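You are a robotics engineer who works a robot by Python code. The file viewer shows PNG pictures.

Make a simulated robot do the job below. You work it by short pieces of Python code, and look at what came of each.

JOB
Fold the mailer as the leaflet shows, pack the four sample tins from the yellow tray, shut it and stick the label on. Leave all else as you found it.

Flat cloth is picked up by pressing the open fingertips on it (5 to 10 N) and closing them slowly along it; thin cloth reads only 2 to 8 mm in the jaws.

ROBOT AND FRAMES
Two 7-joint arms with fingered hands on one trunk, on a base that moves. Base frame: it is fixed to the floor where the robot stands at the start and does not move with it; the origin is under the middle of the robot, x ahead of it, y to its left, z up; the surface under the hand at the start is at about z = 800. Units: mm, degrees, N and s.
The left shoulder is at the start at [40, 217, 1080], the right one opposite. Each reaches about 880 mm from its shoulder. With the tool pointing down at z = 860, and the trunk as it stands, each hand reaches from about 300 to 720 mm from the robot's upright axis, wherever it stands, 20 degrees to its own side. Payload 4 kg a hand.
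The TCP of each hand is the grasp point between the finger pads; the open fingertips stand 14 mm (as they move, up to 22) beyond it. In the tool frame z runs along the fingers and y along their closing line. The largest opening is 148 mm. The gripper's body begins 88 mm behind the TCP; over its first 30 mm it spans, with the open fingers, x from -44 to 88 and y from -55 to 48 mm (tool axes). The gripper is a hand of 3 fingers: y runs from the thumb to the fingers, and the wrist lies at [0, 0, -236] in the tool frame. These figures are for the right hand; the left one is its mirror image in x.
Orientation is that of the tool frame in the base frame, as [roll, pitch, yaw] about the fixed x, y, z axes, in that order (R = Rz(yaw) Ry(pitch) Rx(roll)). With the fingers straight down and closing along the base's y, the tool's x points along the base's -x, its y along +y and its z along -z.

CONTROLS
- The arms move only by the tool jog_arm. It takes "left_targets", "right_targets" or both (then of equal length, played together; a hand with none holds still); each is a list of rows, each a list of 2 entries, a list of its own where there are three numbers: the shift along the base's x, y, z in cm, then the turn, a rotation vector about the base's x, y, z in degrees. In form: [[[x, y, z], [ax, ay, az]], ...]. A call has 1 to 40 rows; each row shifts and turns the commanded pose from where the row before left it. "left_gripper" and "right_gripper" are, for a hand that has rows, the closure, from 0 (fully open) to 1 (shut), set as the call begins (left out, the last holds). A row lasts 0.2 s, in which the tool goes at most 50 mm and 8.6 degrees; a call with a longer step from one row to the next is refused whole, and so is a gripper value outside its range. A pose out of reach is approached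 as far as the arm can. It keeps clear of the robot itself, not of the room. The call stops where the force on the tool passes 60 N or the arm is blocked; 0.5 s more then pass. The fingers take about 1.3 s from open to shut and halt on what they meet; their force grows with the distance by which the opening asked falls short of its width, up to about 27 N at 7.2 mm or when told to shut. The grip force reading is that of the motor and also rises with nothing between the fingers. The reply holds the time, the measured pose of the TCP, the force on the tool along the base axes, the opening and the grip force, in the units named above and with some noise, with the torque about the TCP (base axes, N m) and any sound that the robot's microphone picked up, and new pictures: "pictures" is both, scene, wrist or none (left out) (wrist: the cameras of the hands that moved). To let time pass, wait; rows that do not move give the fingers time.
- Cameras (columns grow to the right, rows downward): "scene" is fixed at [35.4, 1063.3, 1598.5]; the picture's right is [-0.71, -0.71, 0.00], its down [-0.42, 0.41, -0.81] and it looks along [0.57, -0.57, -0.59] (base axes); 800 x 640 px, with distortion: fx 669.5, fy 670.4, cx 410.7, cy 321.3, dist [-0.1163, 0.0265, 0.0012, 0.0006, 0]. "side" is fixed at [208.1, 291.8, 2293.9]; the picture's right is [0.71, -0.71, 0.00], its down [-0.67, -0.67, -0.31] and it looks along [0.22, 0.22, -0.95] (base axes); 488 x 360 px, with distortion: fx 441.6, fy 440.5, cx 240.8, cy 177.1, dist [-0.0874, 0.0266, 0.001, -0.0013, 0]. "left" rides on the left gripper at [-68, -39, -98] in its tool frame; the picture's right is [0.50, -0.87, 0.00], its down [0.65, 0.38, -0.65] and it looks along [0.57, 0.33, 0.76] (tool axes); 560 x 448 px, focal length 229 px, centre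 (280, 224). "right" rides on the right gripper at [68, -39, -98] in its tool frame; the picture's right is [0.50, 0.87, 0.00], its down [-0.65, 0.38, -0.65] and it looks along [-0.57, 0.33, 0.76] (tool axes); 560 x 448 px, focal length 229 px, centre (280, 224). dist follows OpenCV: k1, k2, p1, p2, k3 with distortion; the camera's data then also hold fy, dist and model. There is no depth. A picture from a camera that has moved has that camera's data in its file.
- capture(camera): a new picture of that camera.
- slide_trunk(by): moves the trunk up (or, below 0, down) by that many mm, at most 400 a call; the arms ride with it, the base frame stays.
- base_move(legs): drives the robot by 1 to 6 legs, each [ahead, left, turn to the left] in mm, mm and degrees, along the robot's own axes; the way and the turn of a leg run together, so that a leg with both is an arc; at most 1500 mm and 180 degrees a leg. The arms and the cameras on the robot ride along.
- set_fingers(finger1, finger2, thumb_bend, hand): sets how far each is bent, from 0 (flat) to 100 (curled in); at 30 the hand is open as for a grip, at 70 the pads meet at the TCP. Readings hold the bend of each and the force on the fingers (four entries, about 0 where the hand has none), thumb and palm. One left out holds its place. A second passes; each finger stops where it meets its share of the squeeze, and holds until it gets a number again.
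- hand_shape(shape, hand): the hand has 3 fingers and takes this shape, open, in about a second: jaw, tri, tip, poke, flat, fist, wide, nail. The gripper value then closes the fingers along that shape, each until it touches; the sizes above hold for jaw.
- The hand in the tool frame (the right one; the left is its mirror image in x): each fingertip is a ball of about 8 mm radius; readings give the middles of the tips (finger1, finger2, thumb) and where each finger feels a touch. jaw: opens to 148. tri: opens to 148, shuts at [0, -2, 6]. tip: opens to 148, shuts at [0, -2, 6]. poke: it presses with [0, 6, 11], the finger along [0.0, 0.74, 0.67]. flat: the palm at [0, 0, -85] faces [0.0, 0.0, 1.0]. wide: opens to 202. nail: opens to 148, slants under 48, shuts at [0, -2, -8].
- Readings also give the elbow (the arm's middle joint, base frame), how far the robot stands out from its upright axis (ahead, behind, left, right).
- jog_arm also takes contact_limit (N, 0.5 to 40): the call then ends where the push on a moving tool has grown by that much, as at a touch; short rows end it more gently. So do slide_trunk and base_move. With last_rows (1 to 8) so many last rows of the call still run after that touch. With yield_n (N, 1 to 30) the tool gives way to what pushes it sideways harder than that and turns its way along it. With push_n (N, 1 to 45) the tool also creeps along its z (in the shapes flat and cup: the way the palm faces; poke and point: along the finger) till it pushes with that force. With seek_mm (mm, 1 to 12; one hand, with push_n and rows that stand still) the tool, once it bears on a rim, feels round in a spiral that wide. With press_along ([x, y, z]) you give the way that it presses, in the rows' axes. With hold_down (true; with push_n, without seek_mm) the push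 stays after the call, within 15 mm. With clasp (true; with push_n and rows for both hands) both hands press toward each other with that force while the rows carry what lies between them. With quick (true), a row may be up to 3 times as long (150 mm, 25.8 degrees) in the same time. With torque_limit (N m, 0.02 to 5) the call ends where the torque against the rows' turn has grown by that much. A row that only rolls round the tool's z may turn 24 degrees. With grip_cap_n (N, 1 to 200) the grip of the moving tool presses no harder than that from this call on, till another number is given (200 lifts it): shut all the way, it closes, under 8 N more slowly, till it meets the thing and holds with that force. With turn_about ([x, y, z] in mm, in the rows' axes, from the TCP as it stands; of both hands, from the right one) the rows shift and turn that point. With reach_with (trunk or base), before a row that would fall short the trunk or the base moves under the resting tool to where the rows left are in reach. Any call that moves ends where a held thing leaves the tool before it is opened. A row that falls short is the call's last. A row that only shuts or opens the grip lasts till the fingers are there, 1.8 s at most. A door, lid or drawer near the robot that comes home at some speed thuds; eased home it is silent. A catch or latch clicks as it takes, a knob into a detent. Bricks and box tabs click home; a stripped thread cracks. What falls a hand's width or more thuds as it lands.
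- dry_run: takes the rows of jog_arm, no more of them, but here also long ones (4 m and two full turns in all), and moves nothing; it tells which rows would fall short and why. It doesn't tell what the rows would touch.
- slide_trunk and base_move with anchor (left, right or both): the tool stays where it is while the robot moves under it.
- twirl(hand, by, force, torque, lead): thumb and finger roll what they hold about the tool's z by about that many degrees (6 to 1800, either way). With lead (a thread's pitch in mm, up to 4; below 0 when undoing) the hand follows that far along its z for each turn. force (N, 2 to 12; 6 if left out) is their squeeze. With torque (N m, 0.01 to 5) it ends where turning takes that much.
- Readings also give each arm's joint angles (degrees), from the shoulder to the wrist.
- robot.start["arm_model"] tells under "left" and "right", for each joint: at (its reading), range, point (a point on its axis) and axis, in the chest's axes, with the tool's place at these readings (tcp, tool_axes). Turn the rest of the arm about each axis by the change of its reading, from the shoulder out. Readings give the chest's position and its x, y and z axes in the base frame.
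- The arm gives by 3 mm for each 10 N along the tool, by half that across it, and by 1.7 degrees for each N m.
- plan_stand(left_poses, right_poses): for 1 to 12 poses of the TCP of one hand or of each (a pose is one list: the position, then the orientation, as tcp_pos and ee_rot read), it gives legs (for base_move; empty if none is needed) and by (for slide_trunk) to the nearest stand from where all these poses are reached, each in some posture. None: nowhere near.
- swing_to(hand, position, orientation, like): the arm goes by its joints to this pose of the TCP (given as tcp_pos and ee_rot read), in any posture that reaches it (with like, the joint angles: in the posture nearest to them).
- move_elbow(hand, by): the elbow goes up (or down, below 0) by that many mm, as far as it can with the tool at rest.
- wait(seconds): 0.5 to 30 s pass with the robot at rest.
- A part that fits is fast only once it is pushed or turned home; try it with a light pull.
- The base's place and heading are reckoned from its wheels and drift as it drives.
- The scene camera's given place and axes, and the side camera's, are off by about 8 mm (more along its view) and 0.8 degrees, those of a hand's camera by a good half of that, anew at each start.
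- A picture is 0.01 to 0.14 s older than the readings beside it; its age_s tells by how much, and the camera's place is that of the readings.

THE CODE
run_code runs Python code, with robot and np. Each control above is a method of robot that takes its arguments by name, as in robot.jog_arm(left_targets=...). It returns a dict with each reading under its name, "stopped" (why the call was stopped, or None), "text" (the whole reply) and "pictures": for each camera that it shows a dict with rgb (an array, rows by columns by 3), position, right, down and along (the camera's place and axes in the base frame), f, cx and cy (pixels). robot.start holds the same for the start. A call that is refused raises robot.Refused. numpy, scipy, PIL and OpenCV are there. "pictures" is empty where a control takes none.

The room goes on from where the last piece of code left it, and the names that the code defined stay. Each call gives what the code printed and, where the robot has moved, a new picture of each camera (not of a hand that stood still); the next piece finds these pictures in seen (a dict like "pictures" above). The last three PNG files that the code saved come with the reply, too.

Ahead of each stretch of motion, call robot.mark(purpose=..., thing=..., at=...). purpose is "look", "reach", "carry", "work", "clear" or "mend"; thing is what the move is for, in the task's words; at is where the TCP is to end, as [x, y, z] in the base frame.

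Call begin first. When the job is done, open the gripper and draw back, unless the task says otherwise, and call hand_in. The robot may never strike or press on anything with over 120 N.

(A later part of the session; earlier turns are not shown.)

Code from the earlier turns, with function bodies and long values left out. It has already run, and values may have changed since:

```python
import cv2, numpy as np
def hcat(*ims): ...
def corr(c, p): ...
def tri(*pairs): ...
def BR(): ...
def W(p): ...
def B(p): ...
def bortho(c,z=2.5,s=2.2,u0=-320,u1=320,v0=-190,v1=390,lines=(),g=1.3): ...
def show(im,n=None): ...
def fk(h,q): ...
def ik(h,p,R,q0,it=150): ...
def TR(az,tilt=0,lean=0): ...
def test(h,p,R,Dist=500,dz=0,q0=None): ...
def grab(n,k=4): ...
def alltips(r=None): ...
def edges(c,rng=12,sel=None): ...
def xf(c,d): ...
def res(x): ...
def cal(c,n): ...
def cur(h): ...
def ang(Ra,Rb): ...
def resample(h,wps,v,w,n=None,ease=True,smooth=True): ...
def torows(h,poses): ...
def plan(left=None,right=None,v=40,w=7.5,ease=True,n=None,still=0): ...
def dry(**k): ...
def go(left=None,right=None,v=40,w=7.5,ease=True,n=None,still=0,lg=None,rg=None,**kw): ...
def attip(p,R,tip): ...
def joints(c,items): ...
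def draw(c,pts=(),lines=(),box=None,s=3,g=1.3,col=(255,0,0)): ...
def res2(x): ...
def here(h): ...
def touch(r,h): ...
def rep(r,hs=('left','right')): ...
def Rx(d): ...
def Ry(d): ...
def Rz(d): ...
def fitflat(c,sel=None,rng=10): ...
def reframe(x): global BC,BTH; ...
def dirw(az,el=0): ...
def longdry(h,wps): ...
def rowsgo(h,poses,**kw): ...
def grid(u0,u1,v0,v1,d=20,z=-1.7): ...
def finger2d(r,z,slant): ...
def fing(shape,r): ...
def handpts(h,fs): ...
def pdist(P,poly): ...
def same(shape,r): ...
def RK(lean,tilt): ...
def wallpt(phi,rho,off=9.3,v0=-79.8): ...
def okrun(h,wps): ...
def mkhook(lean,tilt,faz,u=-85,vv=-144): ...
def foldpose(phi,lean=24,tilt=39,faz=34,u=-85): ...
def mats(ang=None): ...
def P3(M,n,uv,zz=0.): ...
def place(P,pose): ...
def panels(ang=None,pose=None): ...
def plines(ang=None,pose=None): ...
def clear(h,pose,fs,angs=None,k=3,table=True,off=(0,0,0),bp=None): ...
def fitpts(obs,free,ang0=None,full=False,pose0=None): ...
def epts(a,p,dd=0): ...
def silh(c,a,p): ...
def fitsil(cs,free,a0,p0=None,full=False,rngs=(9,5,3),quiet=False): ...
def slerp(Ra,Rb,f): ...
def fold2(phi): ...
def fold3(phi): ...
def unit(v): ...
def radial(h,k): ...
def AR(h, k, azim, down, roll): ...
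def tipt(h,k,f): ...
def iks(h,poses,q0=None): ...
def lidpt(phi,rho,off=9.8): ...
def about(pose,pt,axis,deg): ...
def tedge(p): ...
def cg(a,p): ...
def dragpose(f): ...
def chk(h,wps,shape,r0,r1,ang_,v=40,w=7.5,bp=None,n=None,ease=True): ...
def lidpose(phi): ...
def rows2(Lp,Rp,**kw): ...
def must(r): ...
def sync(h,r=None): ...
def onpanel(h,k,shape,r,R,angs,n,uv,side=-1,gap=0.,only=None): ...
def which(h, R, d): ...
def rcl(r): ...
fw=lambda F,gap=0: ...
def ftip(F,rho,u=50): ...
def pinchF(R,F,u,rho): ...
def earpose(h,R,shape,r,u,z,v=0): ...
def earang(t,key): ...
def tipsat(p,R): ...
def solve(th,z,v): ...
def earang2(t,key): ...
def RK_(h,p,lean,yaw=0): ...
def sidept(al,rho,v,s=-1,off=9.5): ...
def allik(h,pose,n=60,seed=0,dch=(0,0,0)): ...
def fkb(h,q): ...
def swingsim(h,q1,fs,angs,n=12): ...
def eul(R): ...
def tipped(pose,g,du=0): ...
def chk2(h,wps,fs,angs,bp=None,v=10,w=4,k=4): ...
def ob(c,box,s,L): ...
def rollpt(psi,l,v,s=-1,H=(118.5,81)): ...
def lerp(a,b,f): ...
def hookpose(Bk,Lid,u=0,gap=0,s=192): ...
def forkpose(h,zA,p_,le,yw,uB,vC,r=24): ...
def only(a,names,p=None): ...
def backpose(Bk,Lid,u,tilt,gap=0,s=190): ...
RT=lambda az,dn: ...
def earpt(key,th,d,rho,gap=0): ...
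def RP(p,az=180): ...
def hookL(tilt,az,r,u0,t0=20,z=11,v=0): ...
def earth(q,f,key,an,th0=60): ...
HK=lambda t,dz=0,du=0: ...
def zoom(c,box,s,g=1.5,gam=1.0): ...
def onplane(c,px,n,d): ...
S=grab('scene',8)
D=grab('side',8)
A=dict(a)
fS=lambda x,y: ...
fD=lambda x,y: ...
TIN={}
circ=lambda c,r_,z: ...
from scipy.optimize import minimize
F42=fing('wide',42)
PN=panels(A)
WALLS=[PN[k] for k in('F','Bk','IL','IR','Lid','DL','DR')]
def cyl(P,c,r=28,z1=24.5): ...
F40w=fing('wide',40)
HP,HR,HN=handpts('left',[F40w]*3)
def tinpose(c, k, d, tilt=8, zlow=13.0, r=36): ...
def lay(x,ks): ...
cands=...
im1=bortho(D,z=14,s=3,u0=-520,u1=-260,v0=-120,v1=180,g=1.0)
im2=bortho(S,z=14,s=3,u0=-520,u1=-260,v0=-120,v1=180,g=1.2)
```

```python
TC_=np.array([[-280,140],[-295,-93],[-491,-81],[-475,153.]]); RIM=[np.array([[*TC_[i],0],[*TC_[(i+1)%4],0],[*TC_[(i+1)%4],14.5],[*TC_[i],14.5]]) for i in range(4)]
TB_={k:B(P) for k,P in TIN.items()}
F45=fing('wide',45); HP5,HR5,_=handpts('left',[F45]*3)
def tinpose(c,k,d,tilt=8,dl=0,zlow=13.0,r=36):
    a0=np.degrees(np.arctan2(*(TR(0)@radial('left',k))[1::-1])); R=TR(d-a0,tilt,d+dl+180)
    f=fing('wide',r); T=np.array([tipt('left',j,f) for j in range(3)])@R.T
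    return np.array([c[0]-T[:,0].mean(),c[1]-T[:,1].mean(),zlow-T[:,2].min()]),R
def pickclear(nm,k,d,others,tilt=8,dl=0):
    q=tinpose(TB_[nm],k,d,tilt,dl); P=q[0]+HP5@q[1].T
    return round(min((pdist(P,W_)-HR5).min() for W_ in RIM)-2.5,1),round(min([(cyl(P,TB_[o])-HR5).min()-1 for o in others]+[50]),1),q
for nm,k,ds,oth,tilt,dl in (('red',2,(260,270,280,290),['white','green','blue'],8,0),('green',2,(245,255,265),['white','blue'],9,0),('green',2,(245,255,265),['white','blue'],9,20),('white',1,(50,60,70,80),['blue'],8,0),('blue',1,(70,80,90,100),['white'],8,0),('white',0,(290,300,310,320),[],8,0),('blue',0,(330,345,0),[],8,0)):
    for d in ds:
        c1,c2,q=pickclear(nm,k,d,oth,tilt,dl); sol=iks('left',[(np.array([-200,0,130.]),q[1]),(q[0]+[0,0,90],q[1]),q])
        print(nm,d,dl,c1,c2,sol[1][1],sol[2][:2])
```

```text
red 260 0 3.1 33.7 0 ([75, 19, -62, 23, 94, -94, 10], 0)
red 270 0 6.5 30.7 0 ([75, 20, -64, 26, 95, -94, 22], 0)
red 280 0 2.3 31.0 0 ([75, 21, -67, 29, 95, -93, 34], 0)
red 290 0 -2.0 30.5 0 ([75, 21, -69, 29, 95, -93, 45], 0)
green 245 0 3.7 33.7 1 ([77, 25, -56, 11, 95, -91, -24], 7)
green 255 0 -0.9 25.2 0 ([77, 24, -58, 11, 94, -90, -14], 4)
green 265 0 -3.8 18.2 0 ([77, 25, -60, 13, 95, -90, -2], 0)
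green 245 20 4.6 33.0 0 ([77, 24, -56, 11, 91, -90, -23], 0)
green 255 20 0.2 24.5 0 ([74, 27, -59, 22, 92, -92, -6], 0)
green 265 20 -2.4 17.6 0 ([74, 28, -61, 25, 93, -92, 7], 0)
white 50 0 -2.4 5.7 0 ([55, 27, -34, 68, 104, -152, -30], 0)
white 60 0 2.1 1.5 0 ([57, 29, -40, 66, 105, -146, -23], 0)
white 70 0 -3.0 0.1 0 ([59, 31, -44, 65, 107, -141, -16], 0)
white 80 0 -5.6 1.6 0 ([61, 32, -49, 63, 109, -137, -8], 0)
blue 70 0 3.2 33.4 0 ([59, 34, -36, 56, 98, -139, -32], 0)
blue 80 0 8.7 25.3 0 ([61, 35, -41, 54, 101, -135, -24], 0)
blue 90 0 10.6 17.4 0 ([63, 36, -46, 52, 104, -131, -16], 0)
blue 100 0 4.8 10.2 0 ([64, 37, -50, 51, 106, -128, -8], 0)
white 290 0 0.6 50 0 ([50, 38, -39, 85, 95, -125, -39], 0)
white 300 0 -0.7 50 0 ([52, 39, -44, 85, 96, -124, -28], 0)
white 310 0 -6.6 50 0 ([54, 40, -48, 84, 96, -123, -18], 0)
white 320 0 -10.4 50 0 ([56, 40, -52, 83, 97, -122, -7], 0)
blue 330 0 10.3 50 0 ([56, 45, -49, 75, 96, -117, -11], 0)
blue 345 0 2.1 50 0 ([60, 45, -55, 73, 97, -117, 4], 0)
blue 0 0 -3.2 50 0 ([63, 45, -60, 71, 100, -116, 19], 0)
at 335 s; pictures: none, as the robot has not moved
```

```python
sync('left'); sync('right'); pl,Rl=cur('left'); pr,Rr_=cur('right')
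G1=tinpose(TB_['red'],2,270)
wl=[(pl+[2,0,25],Rl),(np.array([-15,0,108.]),slerp(Rl,G1[1],.3)),(np.array([-70,5,125.]),slerp(Rl,G1[1],.55)),(np.array([-200,25,122.]),slerp(Rl,G1[1],.9)),(G1[0]+[25,-12,62],G1[1]),(G1[0]+[0,0,38],G1[1])]
wr=[(pr+[0,0,22],Rr_),(np.array([150,0,135.]),RP(80,177)),(np.array([235,10,150.]),RP(60,170))]
chk2('left',wl,[F45]*3,A); print(okrun('left',wl),okrun('right',wr))
robot.mark(purpose='reach',thing='red sample tin',at=W(G1[0]).tolist())
r=must(go(left=wl,right=wr,v=44,lg=(109-45)/101,rg=rcl(40)))
def tinfit(c,c0,z=None,rad=20.6,show_=True):
    # white label disc on the lid, found in an ortho picture at the lid's height
    s=5; z=c0[2] if z is None else z
    im=bortho(c,z=z,s=s,u0=c0[0]-45,u1=c0[0]+45,v0=c0[1]-45,v1=c0[1]+45,g=1.2)
    return im
Lc=grab('left',6); S=grab('scene'); D=grab('side')
im=tinfit(Lc,TB_['red']); cv2.circle(im,(225,225),140,(255,255,0),1); cv2.drawMarker(im,(225,225),(255,255,0))
show(hcat(im,draw(S,alltips(),[],(320,490,440,610),3.75,1.3)),'a1.png')
```

```text
left 45 tightest [(-0.5, 0, 'f1tip/floor'), (9.4, 1, 'f1tip/floor'), (18.5, 3, 'f1p/RL'), (19.5, 2, 'f1tip/floor')]
OK OK
t 339.2 stopped None []
  left tcp [-334.7   98.2   57. ] F [ 0.43 -0.68  0.5 ]  w 73.5 wide ff [0.0, 0.0, 0.0, 0.1, 0.0, 0.0] 
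     tips [[-295.8, 121.5, 54.4], [-373.6, 121.1, 53.8], [-334.5, 54.5, 44.4]] q [77, 24, -66, 37, 99, -101, 32] el [-311. -216.  300.] touch None
  right tcp [235.7   9.7 148. ] F [ 0.17 -0.32  0.  ]  w 64.2 jaw ff [0.0, 0.1, 0.0, 0.1, 0.0, 0.1] 
     tips [[255.1, 40.9, 132.3], [244.2, -27.4, 132.8], [198.4, 15.7, 162.6]] q [97, 59, -102, 105, -91, 67, -49] el [ 560. -200.  385.] touch None
at 339 s; pictures: scene, right, left, side, a1.png
```

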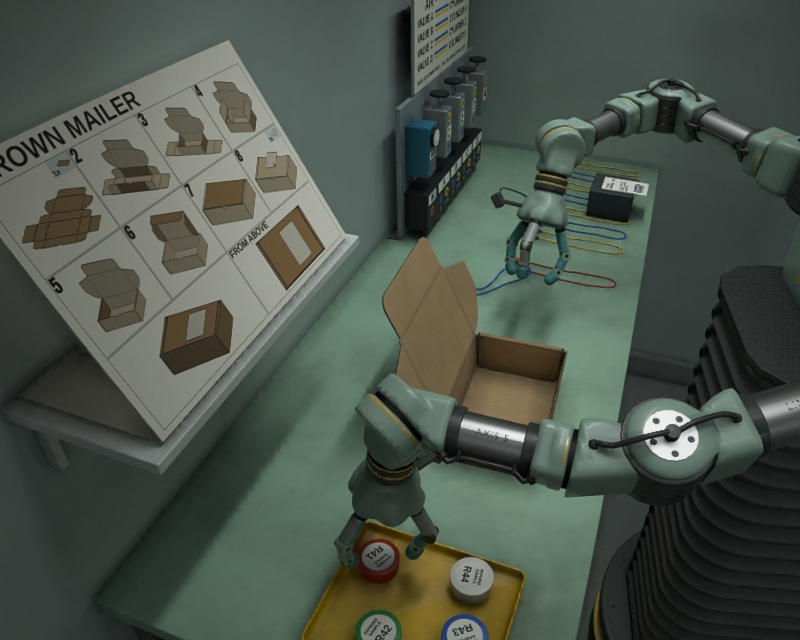

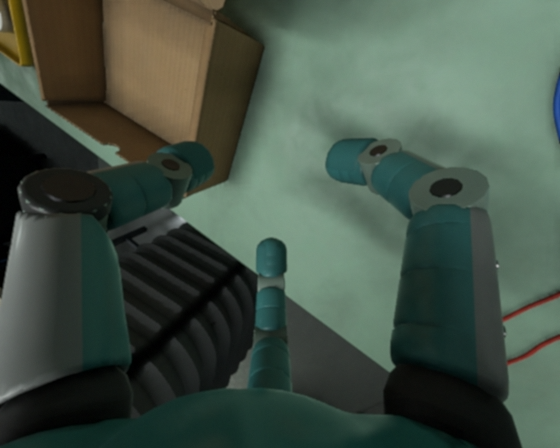

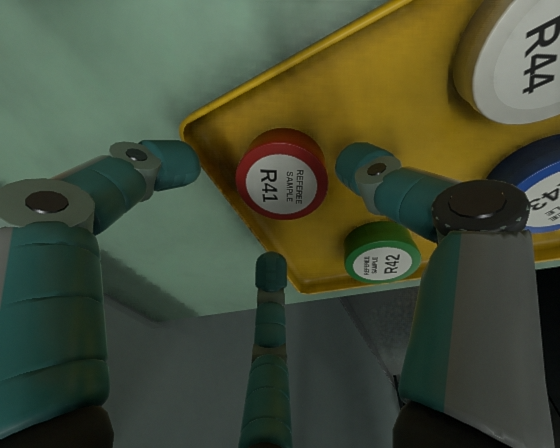

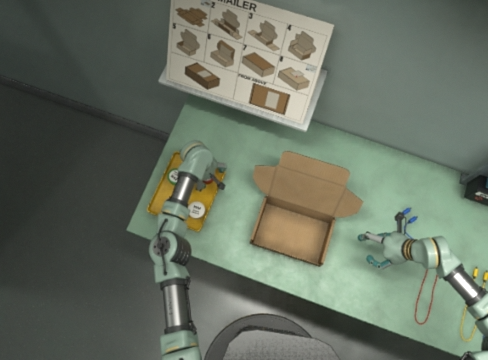

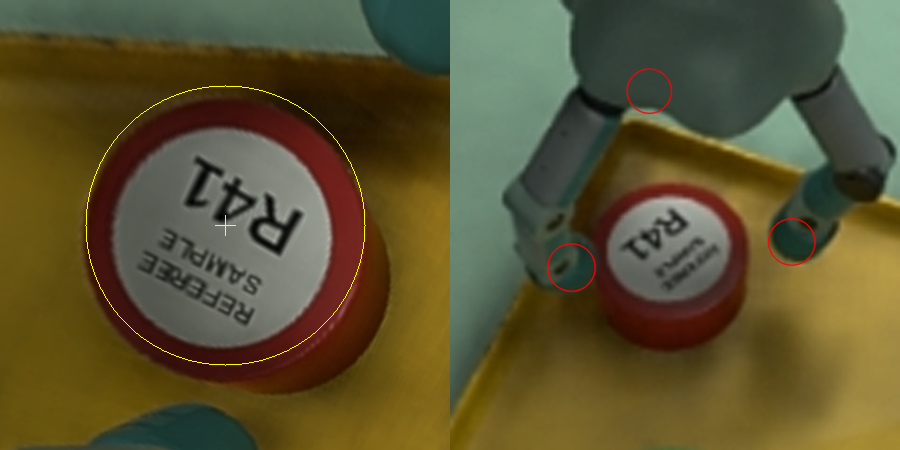

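```python
sync('left'); sync('right'); OFF=np.array([-0.8,-2.2,0])
a,p=fitsil([S,D],['Bk','Lid','F','DL','DR'],A,[0,0,0,0,0,0]); A=dict(a); BPt=p
G1=tinpose(TB_['red']+OFF,2,270)
r=must(go(left=[(G1[0]+[0,0,22],G1[1]),G1],v=16))
r=must(go(left=here('left'),n=1,lg=1.0,grip_cap_n=10))
print(r['left_finger_force'])
```

```text
n [111, 339] med 0.56 pose [-0.4  0.5  0.   0.   0.  -0.1] {'F': 83.1, 'Bk': 86.1, 'DR': 12.9, 'Lid': -21.4, 'DL': 0.8, 'FL': 90.0, 'BL': 90.0, 'OL': 90.0, 'RL': 90.0, 'IL': 90.0, 'BRr': 90.0, 'FR': 90.0, 'OR': 90.0, 'RR': 90.0, 'IR': 90.0}
t 340.3 stopped None []
  left tcp [-338.2   95.7   26.4] F [ 0.85 -0.11  0.3 ]  w 73.5 wide ff [0.0, 0.0, 0.0, 0.0, 0.0, 0.0] 
     tips [[-299.4, 119.0, 23.7], [-377.2, 118.4, 23.3], [-338.0, 52.0, 13.7]] q [74, 24, -66, 36, 96, -96, 29] el [-309. -222.  280.] touch None
t 341.8 stopped None []
  left tcp [-338.8   95.5   26.3] F [ 0.07  0.22 -0.09] mean w 51.8 wide ff [7.9, 8.3, 0.0, 0.0, 7.3, 0.1] 
     tips [[-308.8, 112.9, 22.7], [-369.9, 114.8, 21.8], [-338.4, 64.9, 16.2]] q [74, 24, -66, 36, 96, -96, 29] el [-309. -222.  280.] touch [(0, [-314.6, 111.4, 22.6], [-5.8, -1.5, -0.1]), (1, [-364.6, 111.8, 22.2], [5.3, -2.9, 0.4]), (2, [-338.4, 70.8, 16.6], [-0.0, 5.9, 0.4])]
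9.7
at 342 s; pictures: scene, left, side
```

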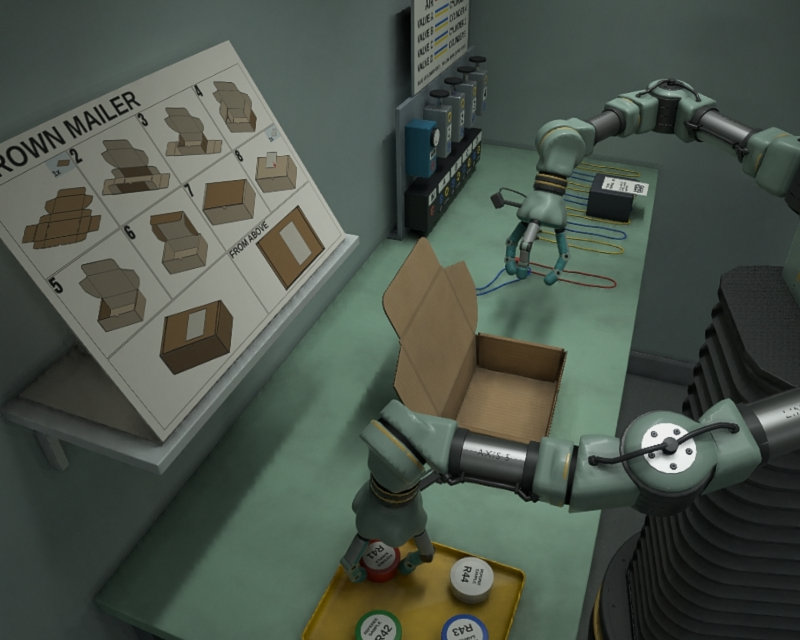

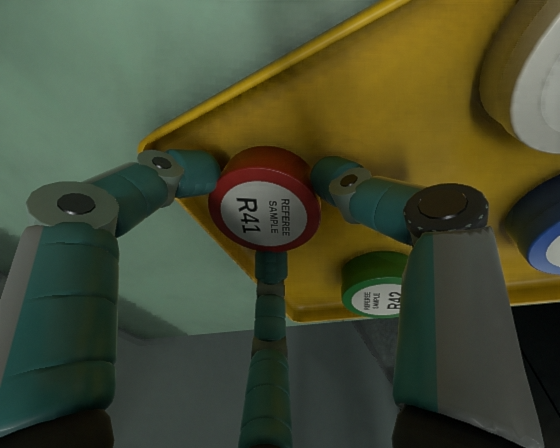

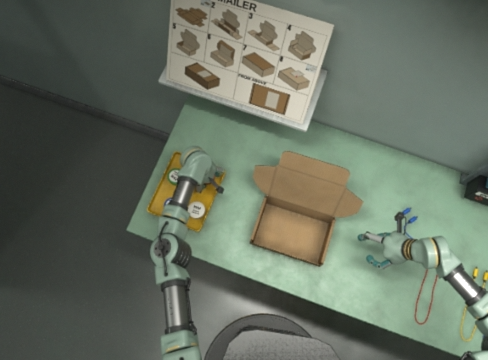

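```python
def carry(G,Q,name,via_v=8):
    pl,Rl=cur('left'); Qp=np.array([Q[0][0],Q[0][1],G[0][2]+1.0]); R1=Q[1]
    w=[(pl+[1,-1,22],Rl),(pl+[22,-8,62],slerp(Rl,R1,.1)),(np.array([-205,(pl[1]+2*via_v)/3,122.]),slerp(Rl,R1,.5)),(np.array([-135,via_v,127.]),slerp(Rl,R1,.8))]
    w+=[(np.array([max(Qp[0]-35,-100),(Qp[1]+via_v)/2,122.]),R1),(np.array([Qp[0]-3,Qp[1]*0.88,92.]),R1),(Qp+[0,0,38],R1)]
    w2=[(Qp+[0,0,8],R1),(Qp,R1)]
    return w,w2
F34=fing('wide',35)
Q1=tinpose((42,35),2,273); w,w2=carry(G1,Q1,'red')
chk2('left',w+w2,[F34]*3,A,k=3); print(okrun('left',w+w2))
robot.mark(purpose='carry',thing='red sample tin',at=W(w2[-1][0]).tolist())
r=must(go(left=w,v=42,still=2))
Lc=grab('left',4)
show(draw(Lc,alltips(),only(A,['floor','Bk','F','IR','IL']),None,2,1.4),'a1.png')
```

```text
left 53 tightest [(4.1, 52, 'f2tip/floor'), (10.3, 51, 'f0p/RR'), (11.8, 50, 'f0m/Bk')]
OK
t 346.1 stopped None []
  left tcp [38.2 33.7 65.8] F [-0.19 -0.04 -0.94] mean w 52.1 wide ff [10.2, 9.9, 0.0, 0.0, 6.9, 0.1] 
     tips [[67.2, 52.6, 62.4], [5.7, 50.1, 63.3], [39.9, 3.4, 56.6]] q [78, 4, -82, 74, 104, -109, 97] el [-184. -173.  293.] touch [(0, [62.1, 51.5, 63.3], [-5.1, -1.1, 1.0]), (1, [11.1, 49.2, 61.9], [5.4, -0.8, -1.3]), (2, [39.6, 9.6, 57.8], [-0.4, 6.2, 1.1])]
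at 346 s; pictures: scene, left, side, a1.png
```

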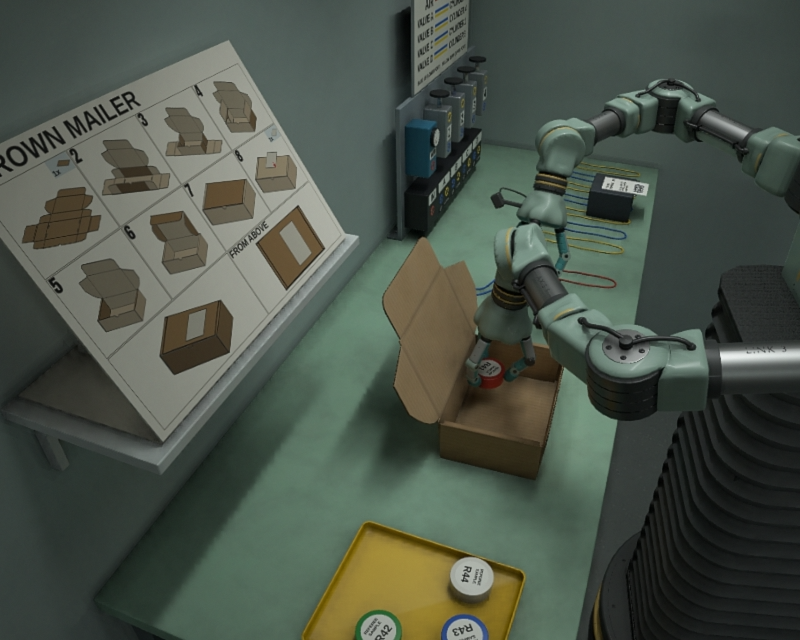

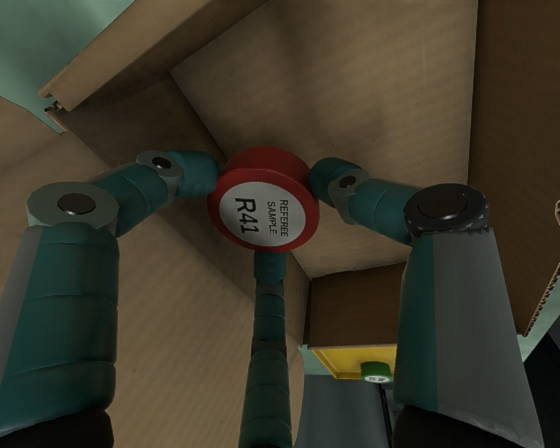

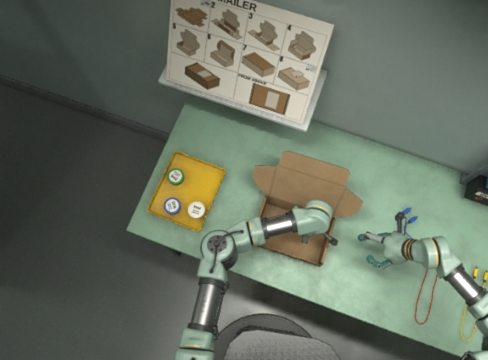

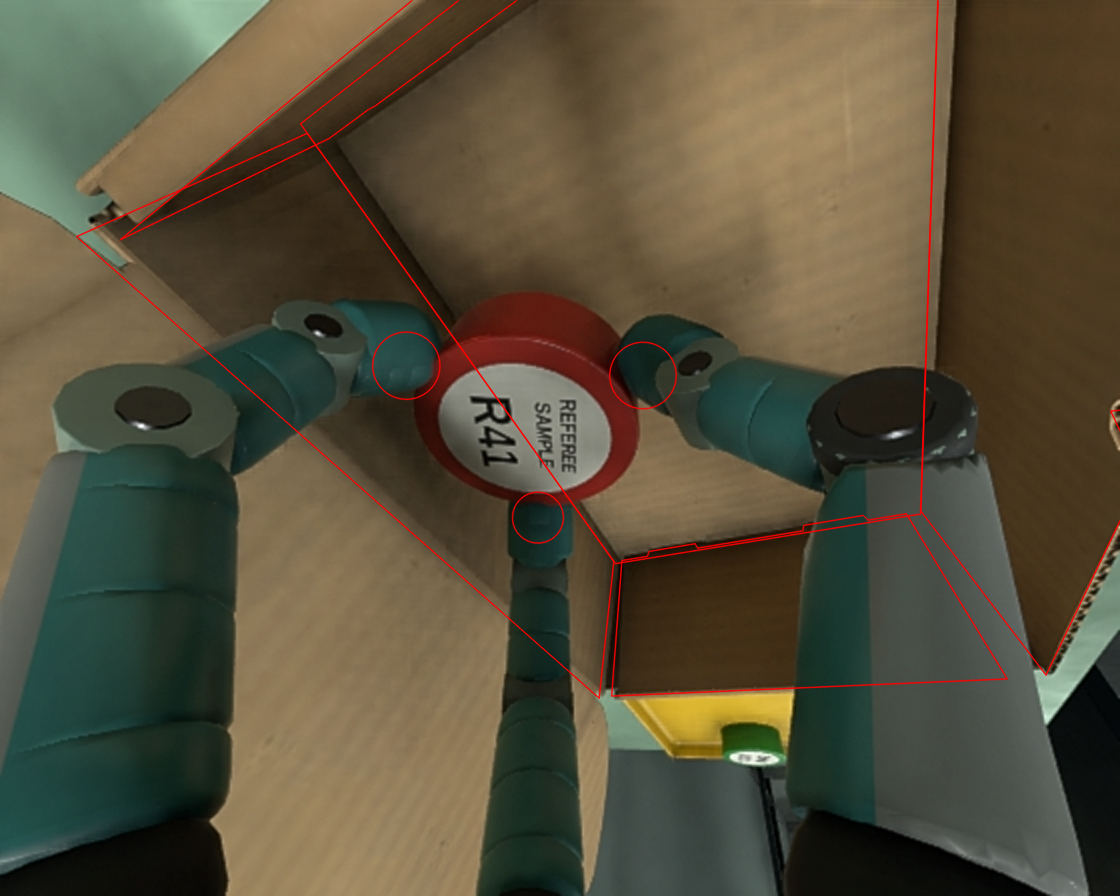

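```python
sync('left'); Qp=np.array([41,32,27.0]); R1=Q1[1]
r=must(go(left=[(Qp+[0,0,8],R1),(Qp,R1)],v=13))
C43=(109-43)/101; F43=fing('wide',43)
robot.mark(purpose='clear',thing='red sample tin',at=W(Qp).tolist())
r=must(go(left=here('left'),n=1,lg=C43))
def back(G):
    pl,Rl=cur('left'); R1=G[1]
    return [(pl+[0,-1,35],Rl),(np.array([pl[0]-8,pl[1]*.8,95.]),Rl),(np.array([min(pl[0]-35,max(pl[0]-60,-110)),pl[1]*.5,118.]),slerp(Rl,R1,.15)),(np.array([-165,(G[0][1]+2*8)/4,118.]),slerp(Rl,R1,.5)),(np.array([G[0][0]+70,G[0][1]*.8,88.]),slerp(Rl,R1,.9)),(G[0]+[10,-2,48],R1),(G[0]+[0,0,30],R1)]
G2=tinpose(TB_['green']+OFF,2,247,9,28,zlow=12.5)
w=back(G2); chk2('left',w,[F43]*3,A,k=3); print(okrun('left',w+[G2]),iks('left',w+[G2])[-1])
robot.mark(purpose='reach',thing='green sample tin',at=W(G2[0]).tolist())
r=must(go(left=w,v=42))
Lc=grab('left',4); S=grab('scene')
im=tinfit(Lc,TB_['green']+OFF); cv2.circle(im,(225,225),140,(255,255,0),1); cv2.drawMarker(im,(225,225),(255,255,0))
show(hcat(im,draw(S,alltips(),[],(320,520,440,640),3.75,1.3)),'a1.png'); print(G2[0].round(1))
```

```text
t 347.4 stopped None []
  left tcp [43.5 32.  25.1] F [ 0.57 -0.41 -0.6 ]  w 51.6 wide ff [10.1, 10.4, 0.0, 0.1, 6.3, 0.0] 
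     tips [[72.6, 52.2, 22.0], [11.2, 48.7, 22.8], [44.7, 2.2, 14.2]] q [74, 3, -83, 72, 98, -105, 94] el [-175. -176.  266.] touch [(0, [67.5, 49.8, 21.7], [-5.1, -2.4, -0.3]), (1, [17.5, 47.4, 21.4], [6.3, -1.3, -1.4]), (2, [44.3, 8.6, 15.2], [-0.4, 6.4, 1.0])]
t 348.6 stopped None []
  left tcp [41.9 32.1 25.9] F [-0.03 -0.04 -0.17] mean w 70.2 wide ff [0.0, 0.2, 0.0, 0.0, 0.0, 0.0] 
     tips [[77.5, 57.1, 23.3], [4.1, 52.7, 23.0], [44.0, -9.3, 13.8]] q [74, 3, -83, 72, 98, -105, 94] el [-178. -177.  267.] touch None
left 57 tightest [(9.7, 0, 'f0p/RR'), (12.3, 1, 'f0m/Bk'), (13.3, 2, 'f0m/Bk')]
OK ([73, 30, -58, 27, 93, -93, -11], 0, [-334, -236, 285])
t 353.3 stopped None []
  left tcp [-437.    60.3   53. ] F [ 1.09  0.78 -0.1 ]  w 70.5 wide ff [0.0, 0.0, 0.0, 0.1, 0.1, 0.1] 
     tips [[-394.6, 66.2, 47.8], [-462.4, 95.2, 52.8], [-453.7, 22.4, 41.0]] q [74, 34, -58, 38, 95, -100, -2] el [-360. -251.  290.] touch None
[-439.1   59.9   23.4]
at 353 s; pictures: scene, left, side, a1.png
```

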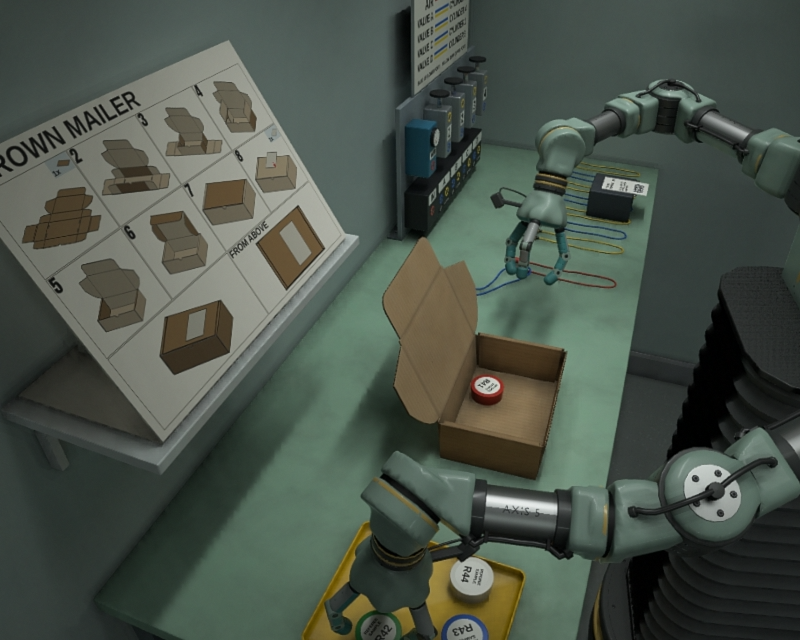

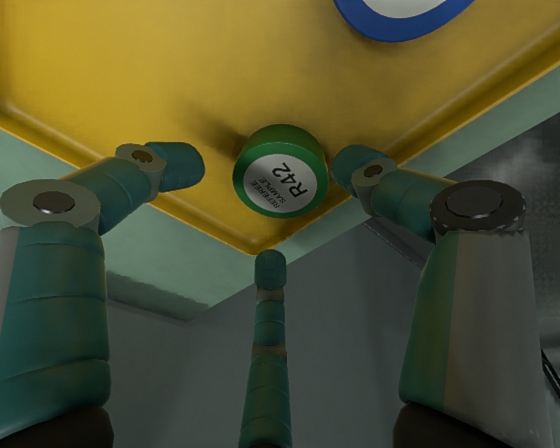

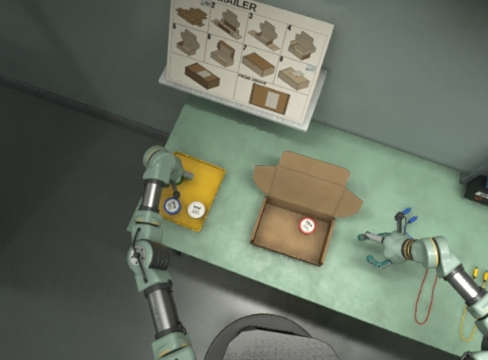

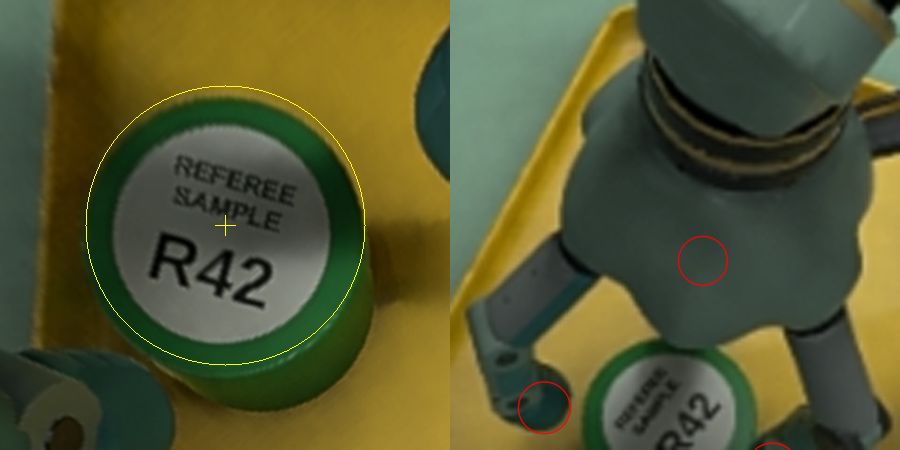

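```python
sync('left')
G2=tinpose(TB_['green']+OFF+[-0.6,-1.5,0],2,247,8,28,zlow=12.8)
r=must(go(left=[G2],v=13))
r=must(go(left=here('left'),n=1,lg=1.0,grip_cap_n=10))
ff=r['left_finger forces']; assert min(ff[0],ff[1],ff[4])>2, ff
zp=B(r['left_tcp_pos'])[2]
Q2=tinpose((-33,34),2,268,8,28); w,w2=carry((np.array([0,0,zp]),None),Q2,'green')
Qp=w2[-1][0]; P=Qp+HP5@Q2[1].T
print(clear('left',(Qp,Q2[1]),[F43]*3,A,k=4),(cyl(P,(41,35))-HR5).min())
robot.mark(purpose='carry',thing='green sample tin',at=W(Qp).tolist())
r=must(go(left=w+w2,v=38,still=1))
```

```text
t 354.3 stopped None []
  left tcp [-439.9   58.    23.7] F [-0.17  0.54  0.6 ]  w 70.5 wide ff [0.0, 0.0, 0.1, 0.1, 0.0, 0.1] 
     tips [[-397.5, 63.7, 18.5], [-465.3, 92.9, 22.8], [-456.6, 19.9, 12.4]] q [72, 31, -58, 31, 93, -96, -8] el [-347. -242.  284.] touch None
t 355.6 stopped None []
  left tcp [-439.8   58.    23.2] F [-0.2   0.05  0.15] mean w 53.4 wide ff [8.0, 8.4, 0.0, 0.0, 8.5, 0.0] 
     tips [[-406.4, 62.2, 16.5], [-461.5, 86.3, 21.7], [-453.0, 28.2, 12.8]] q [72, 31, -58, 31, 93, -96, -8] el [-347. -242.  284.] touch [(0, [-413.4, 61.0, 18.0], [-7.0, -1.1, 1.4]), (1, [-458.3, 81.5, 21.5], [3.2, -4.8, -0.2]), (2, [-451.5, 32.5, 13.6], [1.4, 4.3, 0.8])]
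[('f2tip/floor', 3.0), ('f2tip/table', 6.2), ('f0tip/floor', 8.4), ('f1p/Bk', 8.7)] 1.0770083494962819
t 360.6 stopped None []
  left tcp [-31.6  33.7  23.1] F [-0.08  0.27 -0.1 ]  w 53.4 wide ff [7.9, 8.6, 0.0, 0.1, 9.2, 0.0] 
     tips [[-4.2, 49.0, 18.0], [-61.9, 52.5, 21.7], [-33.4, 1.2, 12.7]] q [73, 11, -80, 75, 99, -110, 86] el [-225. -188.  259.] touch [(0, [-7.2, 46.2, 17.9], [-3.0, -2.9, -0.1]), (1, [-58.9, 49.7, 21.4], [3.0, -2.8, -0.3]), (2, [-33.2, 5.9, 13.6], [0.1, 4.7, 0.9])]
at 361 s; pictures: scene, left, side
```

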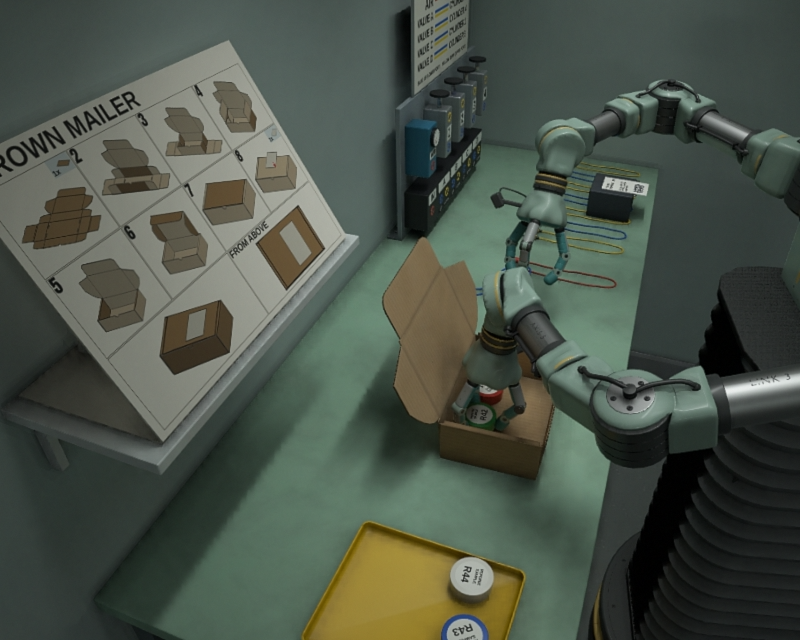

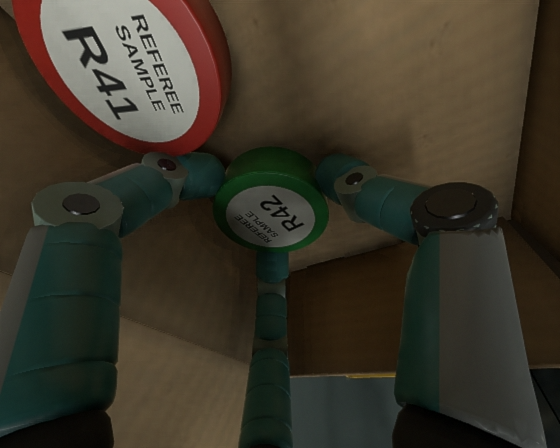

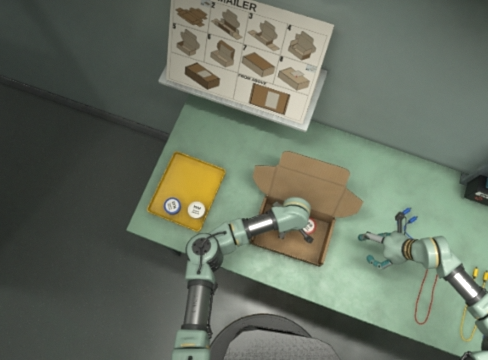

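```python
robot.mark(purpose='clear',thing='green sample tin',at=W(cur('left')[0]).tolist())
C42=(109-42)/101
r=must(go(left=here('left'),n=1,lg=C42))
OFF2=np.array([-1.0,-2.5,0])
G3=tinpose(TB_['blue']+OFF2,1,88,7,0,zlow=12.8)
w=back(G3); w[0]=(w[0][0]+[-2,0,0],w[0][1]); chk2('left',w,[F43]*3,A,k=3); print(okrun('left',w+[G3]),iks('left',w+[G3])[-1])
robot.mark(purpose='reach',thing='blue sample tin',at=W(G3[0]).tolist())
r=must(go(left=w,v=42))
Lc=grab('left',4); S=grab('scene'); D=grab('side')
im=tinfit(Lc,TB_['blue']+OFF2); cv2.circle(im,(225,225),140,(255,255,0),1); cv2.drawMarker(im,(225,225),(255,255,0))
im2=bortho(D,z=25,s=2.25,u0=-130,u1=130,v0=-100,v1=100,g=1.0)
for c_ in ((41,35),(-33,34)): cv2.circle(im2,(int((c_[0]+130)*2.25),int((100-c_[1])*2.25)),63,(255,255,0),1)
show(hcat(im,im2),'a1.png'); print(G3[0].round(1))
```

```text
t 361.9 stopped None []
  left tcp [-30.   32.7  23.5] F [-0.3   0.05 -0.47] mean w 67.3 wide ff [0.2, 0.1, 0.1, 0.0, 0.1, 0.0] 
     tips [[5.3, 52.2, 17.8], [-65.6, 56.1, 22.1], [-32.6, -8.3, 12.4]] q [73, 11, -80, 75, 99, -110, 87] el [-225. -188.  259.] touch None
left 48 tightest [(10.7, 0, 'f1m/Bk'), (11.7, 1, 'f1m/Bk'), (12.7, 2, 'f1m/Bk')]
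OK ([63, 39, -51, 56, 107, -127, -18], 0, [-380, -290, 248])
t 366.1 stopped None []
  left tcp [-415.5  -41.1   51.9] F [-0.49 -0.08 -0.7 ]  w 67.9 wide ff [0.0, 0.0, 0.0, 0.0, 0.0, 0.1] 
     tips [[-380.2, -63.3, 48.2], [-413.3, -0.1, 40.5], [-453.0, -60.9, 48.3]] q [66, 42, -54, 60, 113, -131, -12] el [-396. -299.  264.] touch None
[-412.9  -40.8   23.1]
at 366 s; pictures: scene, left, side, a1.png
```

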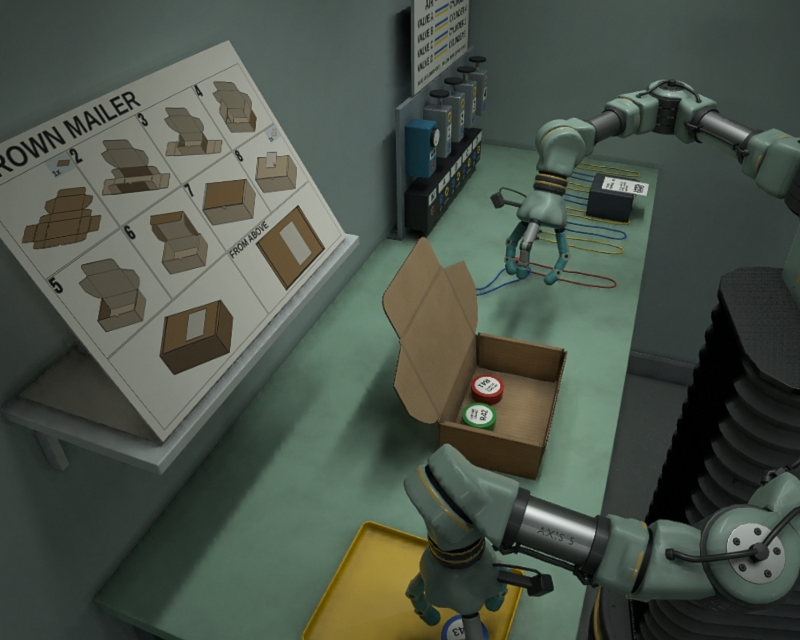

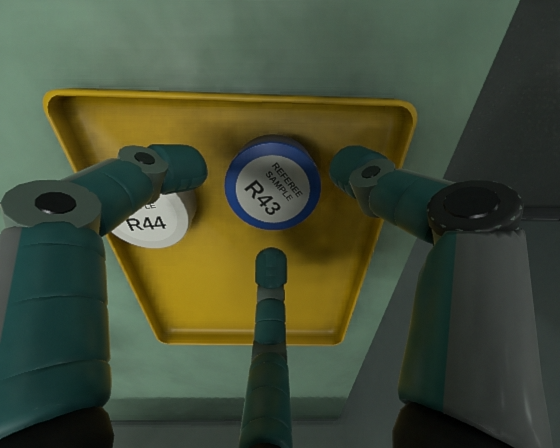

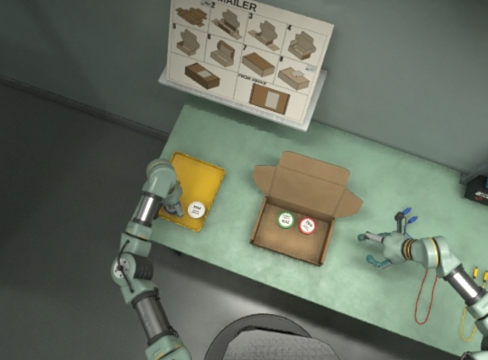

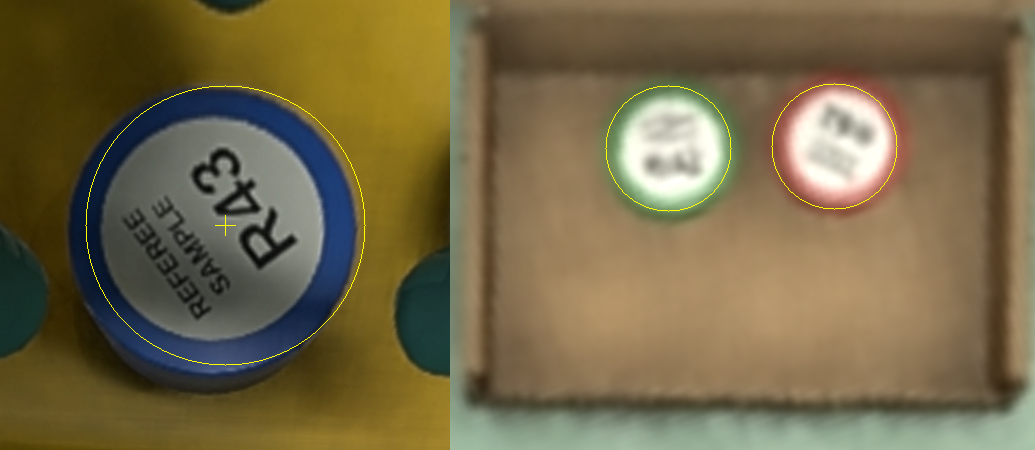

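```python
PN=panels(A); WALLS=[PN[k] for k in('F','Bk','IL','IR','Lid','DL','DR')]; HP,HR,HN=handpts('left',[fing('wide',41)]*3)
FIX=[(41.5,35),(-33,34)]
def lay2(x):
    X=[*FIX,x[:2],x[3:5]]; out=[]
    for i,(k,d,t) in enumerate(((1,x[2],7),(0,x[5],8))):
        u,v=X[2+i]; q=tinpose((u,v),k,d,t); P=q[0]+HP@q[1].T
        out+=[min((pdist(P,W_)-HR).min() for W_ in WALLS)-2.5,min([(cyl(P,X[j])-HR).min()-1 for j in range(2+i)]),min([np.hypot(u-X[j][0],v-X[j][1])-56 for j in range(2+i)]+[v-28+74.5-5,111.5-abs(u)-28-4])]
    return np.array(out)
s=minimize(lambda x:np.log(np.exp(-lay2(x)).sum()),[11,-37,93,-71,-12,0.],method='L-BFGS-B',options=dict(maxiter=25,eps=0.2)); print(s.x.round(1),lay2(s.x).round(1)); XL=s.x
sync('left')
G3=tinpose(TB_['blue']+OFF2+[-2.2,-.5,0],1,88,7,0,zlow=12.8)
r=must(go(left=[G3],v=13))
r=must(go(left=here('left'),n=1,lg=1.0,grip_cap_n=10))
ff=r['left_finger forces']; assert min(ff[0],ff[1],ff[4])>2, ff
zp=B(r['left_tcp_pos'])[2]
Q3=tinpose(XL[:2],1,XL[2],7); w,w2=carry((np.array([0,0,zp]),None),Q3,'blue',via_v=-15)
chk2('left',w+w2,[F34]*3,A,k=4); print(okrun('left',w+w2))
robot.mark(purpose='carry',thing='blue sample tin',at=W(w2[-1][0]).tolist())
r=must(go(left=w+w2,v=38,still=1))
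```

```text
[ 10.6 -38.1  93.9 -71.9 -11.3  -0. ] [3.7 3.3 3.4 3.1 3.  3.8]
t 367.3 stopped None []
  left tcp [-412.3  -39.4   23.4] F [-0.09 -0.18 -0.4 ]  w 67.9 wide ff [0.1, 0.1, 0.0, 0.0, 0.0, 0.1] 
     tips [[-376.8, -61.2, 19.5], [-410.7, 1.6, 11.7], [-449.6, -59.6, 20.2]] q [64, 40, -53, 58, 108, -127, -16] el [-386. -292.  249.] touch None
t 368.6 stopped None []
  left tcp [-412.2  -39.8   22.9] F [0.11 0.01 0.02] mean w 52.8 wide ff [7.8, 8.2, 0.0, 0.1, 8.3, 0.0] 
     tips [[-384.1, -57.7, 20.5], [-410.9, -5.2, 12.8], [-442.6, -57.3, 18.6]] q [64, 40, -53, 58, 108, -127, -16] el [-391. -296.  253.] touch [(0, [-388.6, -56.2, 18.7], [-4.6, 1.6, -1.8]), (1, [-411.7, -10.9, 13.6], [-0.8, -5.7, 0.8]), (2, [-436.8, -53.6, 18.7], [5.8, 3.7, 0.1])]
left 56 tightest [(3.7, 55, 'f1tip/floor'), (9.5, 54, 'f2p/F'), (10.9, 53, 'f2m/F'), (12.0, 52, 'f2m/F')]
OK
t 373.8 stopped None []
  left tcp [ 12.5 -37.2  23.6] F [ 0.69  0.88 -0.6 ]  w 52.9 wide ff [8.0, 9.1, 0.0, 0.0, 8.8, 0.0] 
     tips [[42.3, -52.0, 21.2], [10.1, -2.7, 13.4], [-15.9, -57.8, 19.3]] q [70, 8, -77, 77, 117, -122, 44] el [-207. -191.  249.] touch [(0, [37.8, -49.5, 19.4], [-4.5, 2.5, -1.9]), (1, [10.5, -8.6, 14.0], [0.4, -5.9, 0.6]), (2, [-10.5, -53.6, 19.0], [5.3, 4.2, -0.3])]
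at 374 s; pictures: scene, left, side
```

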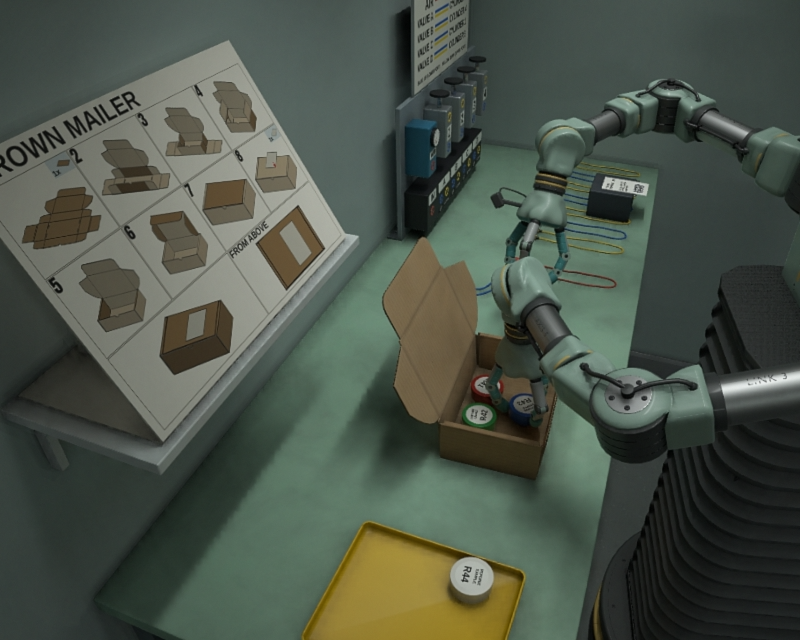

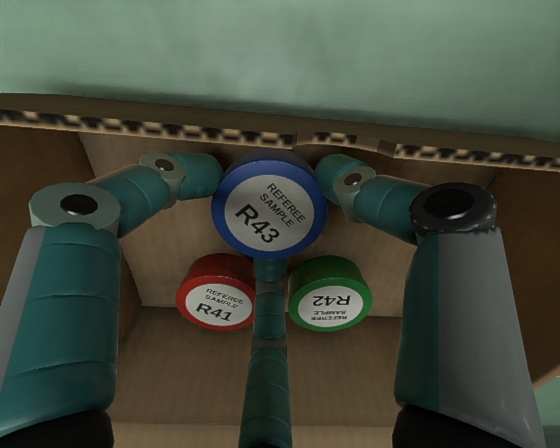

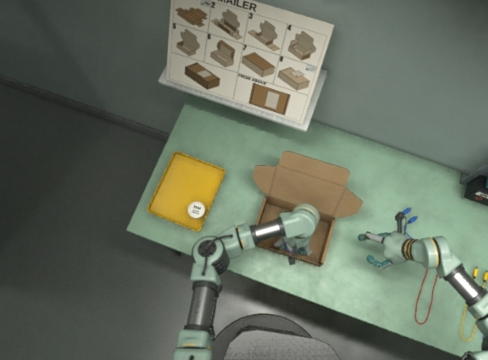

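```python
robot.mark(purpose='clear',thing='blue sample tin',at=W(cur('left')[0]).tolist())
C41=(109-41.5)/101
r=must(go(left=here('left'),n=1,lg=C41))
G4=tinpose(TB_['white']+OFF2+[-1,0,0],0,293,8,0,zlow=12.8)
w=back(G4); w[0]=(w[0][0]+[0,3,0],w[0][1]); chk2('left',w,[F43]*3,A,k=3); print(okrun('left',w+[G4]),iks('left',w+[G4])[-1])
robot.mark(purpose='reach',thing='white sample tin',at=W(G4[0]).tolist())
r=must(go(left=w,v=40,still=1))
Lc=grab('left',4); D=grab('side')
im=tinfit(Lc,TB_['white']+OFF2+[-1,0,0]); cv2.circle(im,(225,225),140,(255,255,0),1); cv2.drawMarker(im,(225,225),(255,255,0))
im2=bortho(D,z=25,s=2.25,u0=-130,u1=130,v0=-100,v1=100,g=1.0)
for c_ in ((41,35),(-33,34),XL[:2],XL[3:5]): cv2.circle(im2,(int((c_[0]+130)*2.25),int((100-c_[1])*2.25)),63,(255,255,0),1)
show(hcat(im,im2),'a1.png'); print(G4[0].round(1))
```

```text
t 375.0 stopped None []
  left tcp [ 12.5 -37.1  23.2] F [-0.03  0.16  0.02] mean w 66.3 wide ff [0.0, 0.1, 0.0, 0.0, 0.1, 0.1] 
     tips [[48.8, -54.5, 20.8], [9.5, 2.3, 12.0], [-21.3, -60.5, 19.5]] q [70, 8, -77, 77, 116, -122, 44] el [-207. -191.  249.] touch None
left 44 tightest [(7.6, 0, 'f2m/F'), (9.3, 1, 'f2m/F'), (11.0, 2, 'f2m/F')]
OK ([50, 40, -40, 86, 96, -124, -36], 0, [-380, -325, 196])
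t 379.1 stopped None []
  left tcp [-327.9  -28.3   55.2] F [ 0.61 -0.77 -0.7 ]  w 66.4 wide ff [0.0, 0.0, 0.1, 0.1, 0.1, 0.1] 
     tips [[-311.8, -63.8, 44.9], [-304.2, 5.1, 52.0], [-368.7, -23.0, 51.8]] q [54, 41, -42, 89, 102, -130, -29] el [-393. -321.  209.] touch None
[-330.5  -29.8   23.8]
at 379 s; pictures: scene, left, side, a1.png
```

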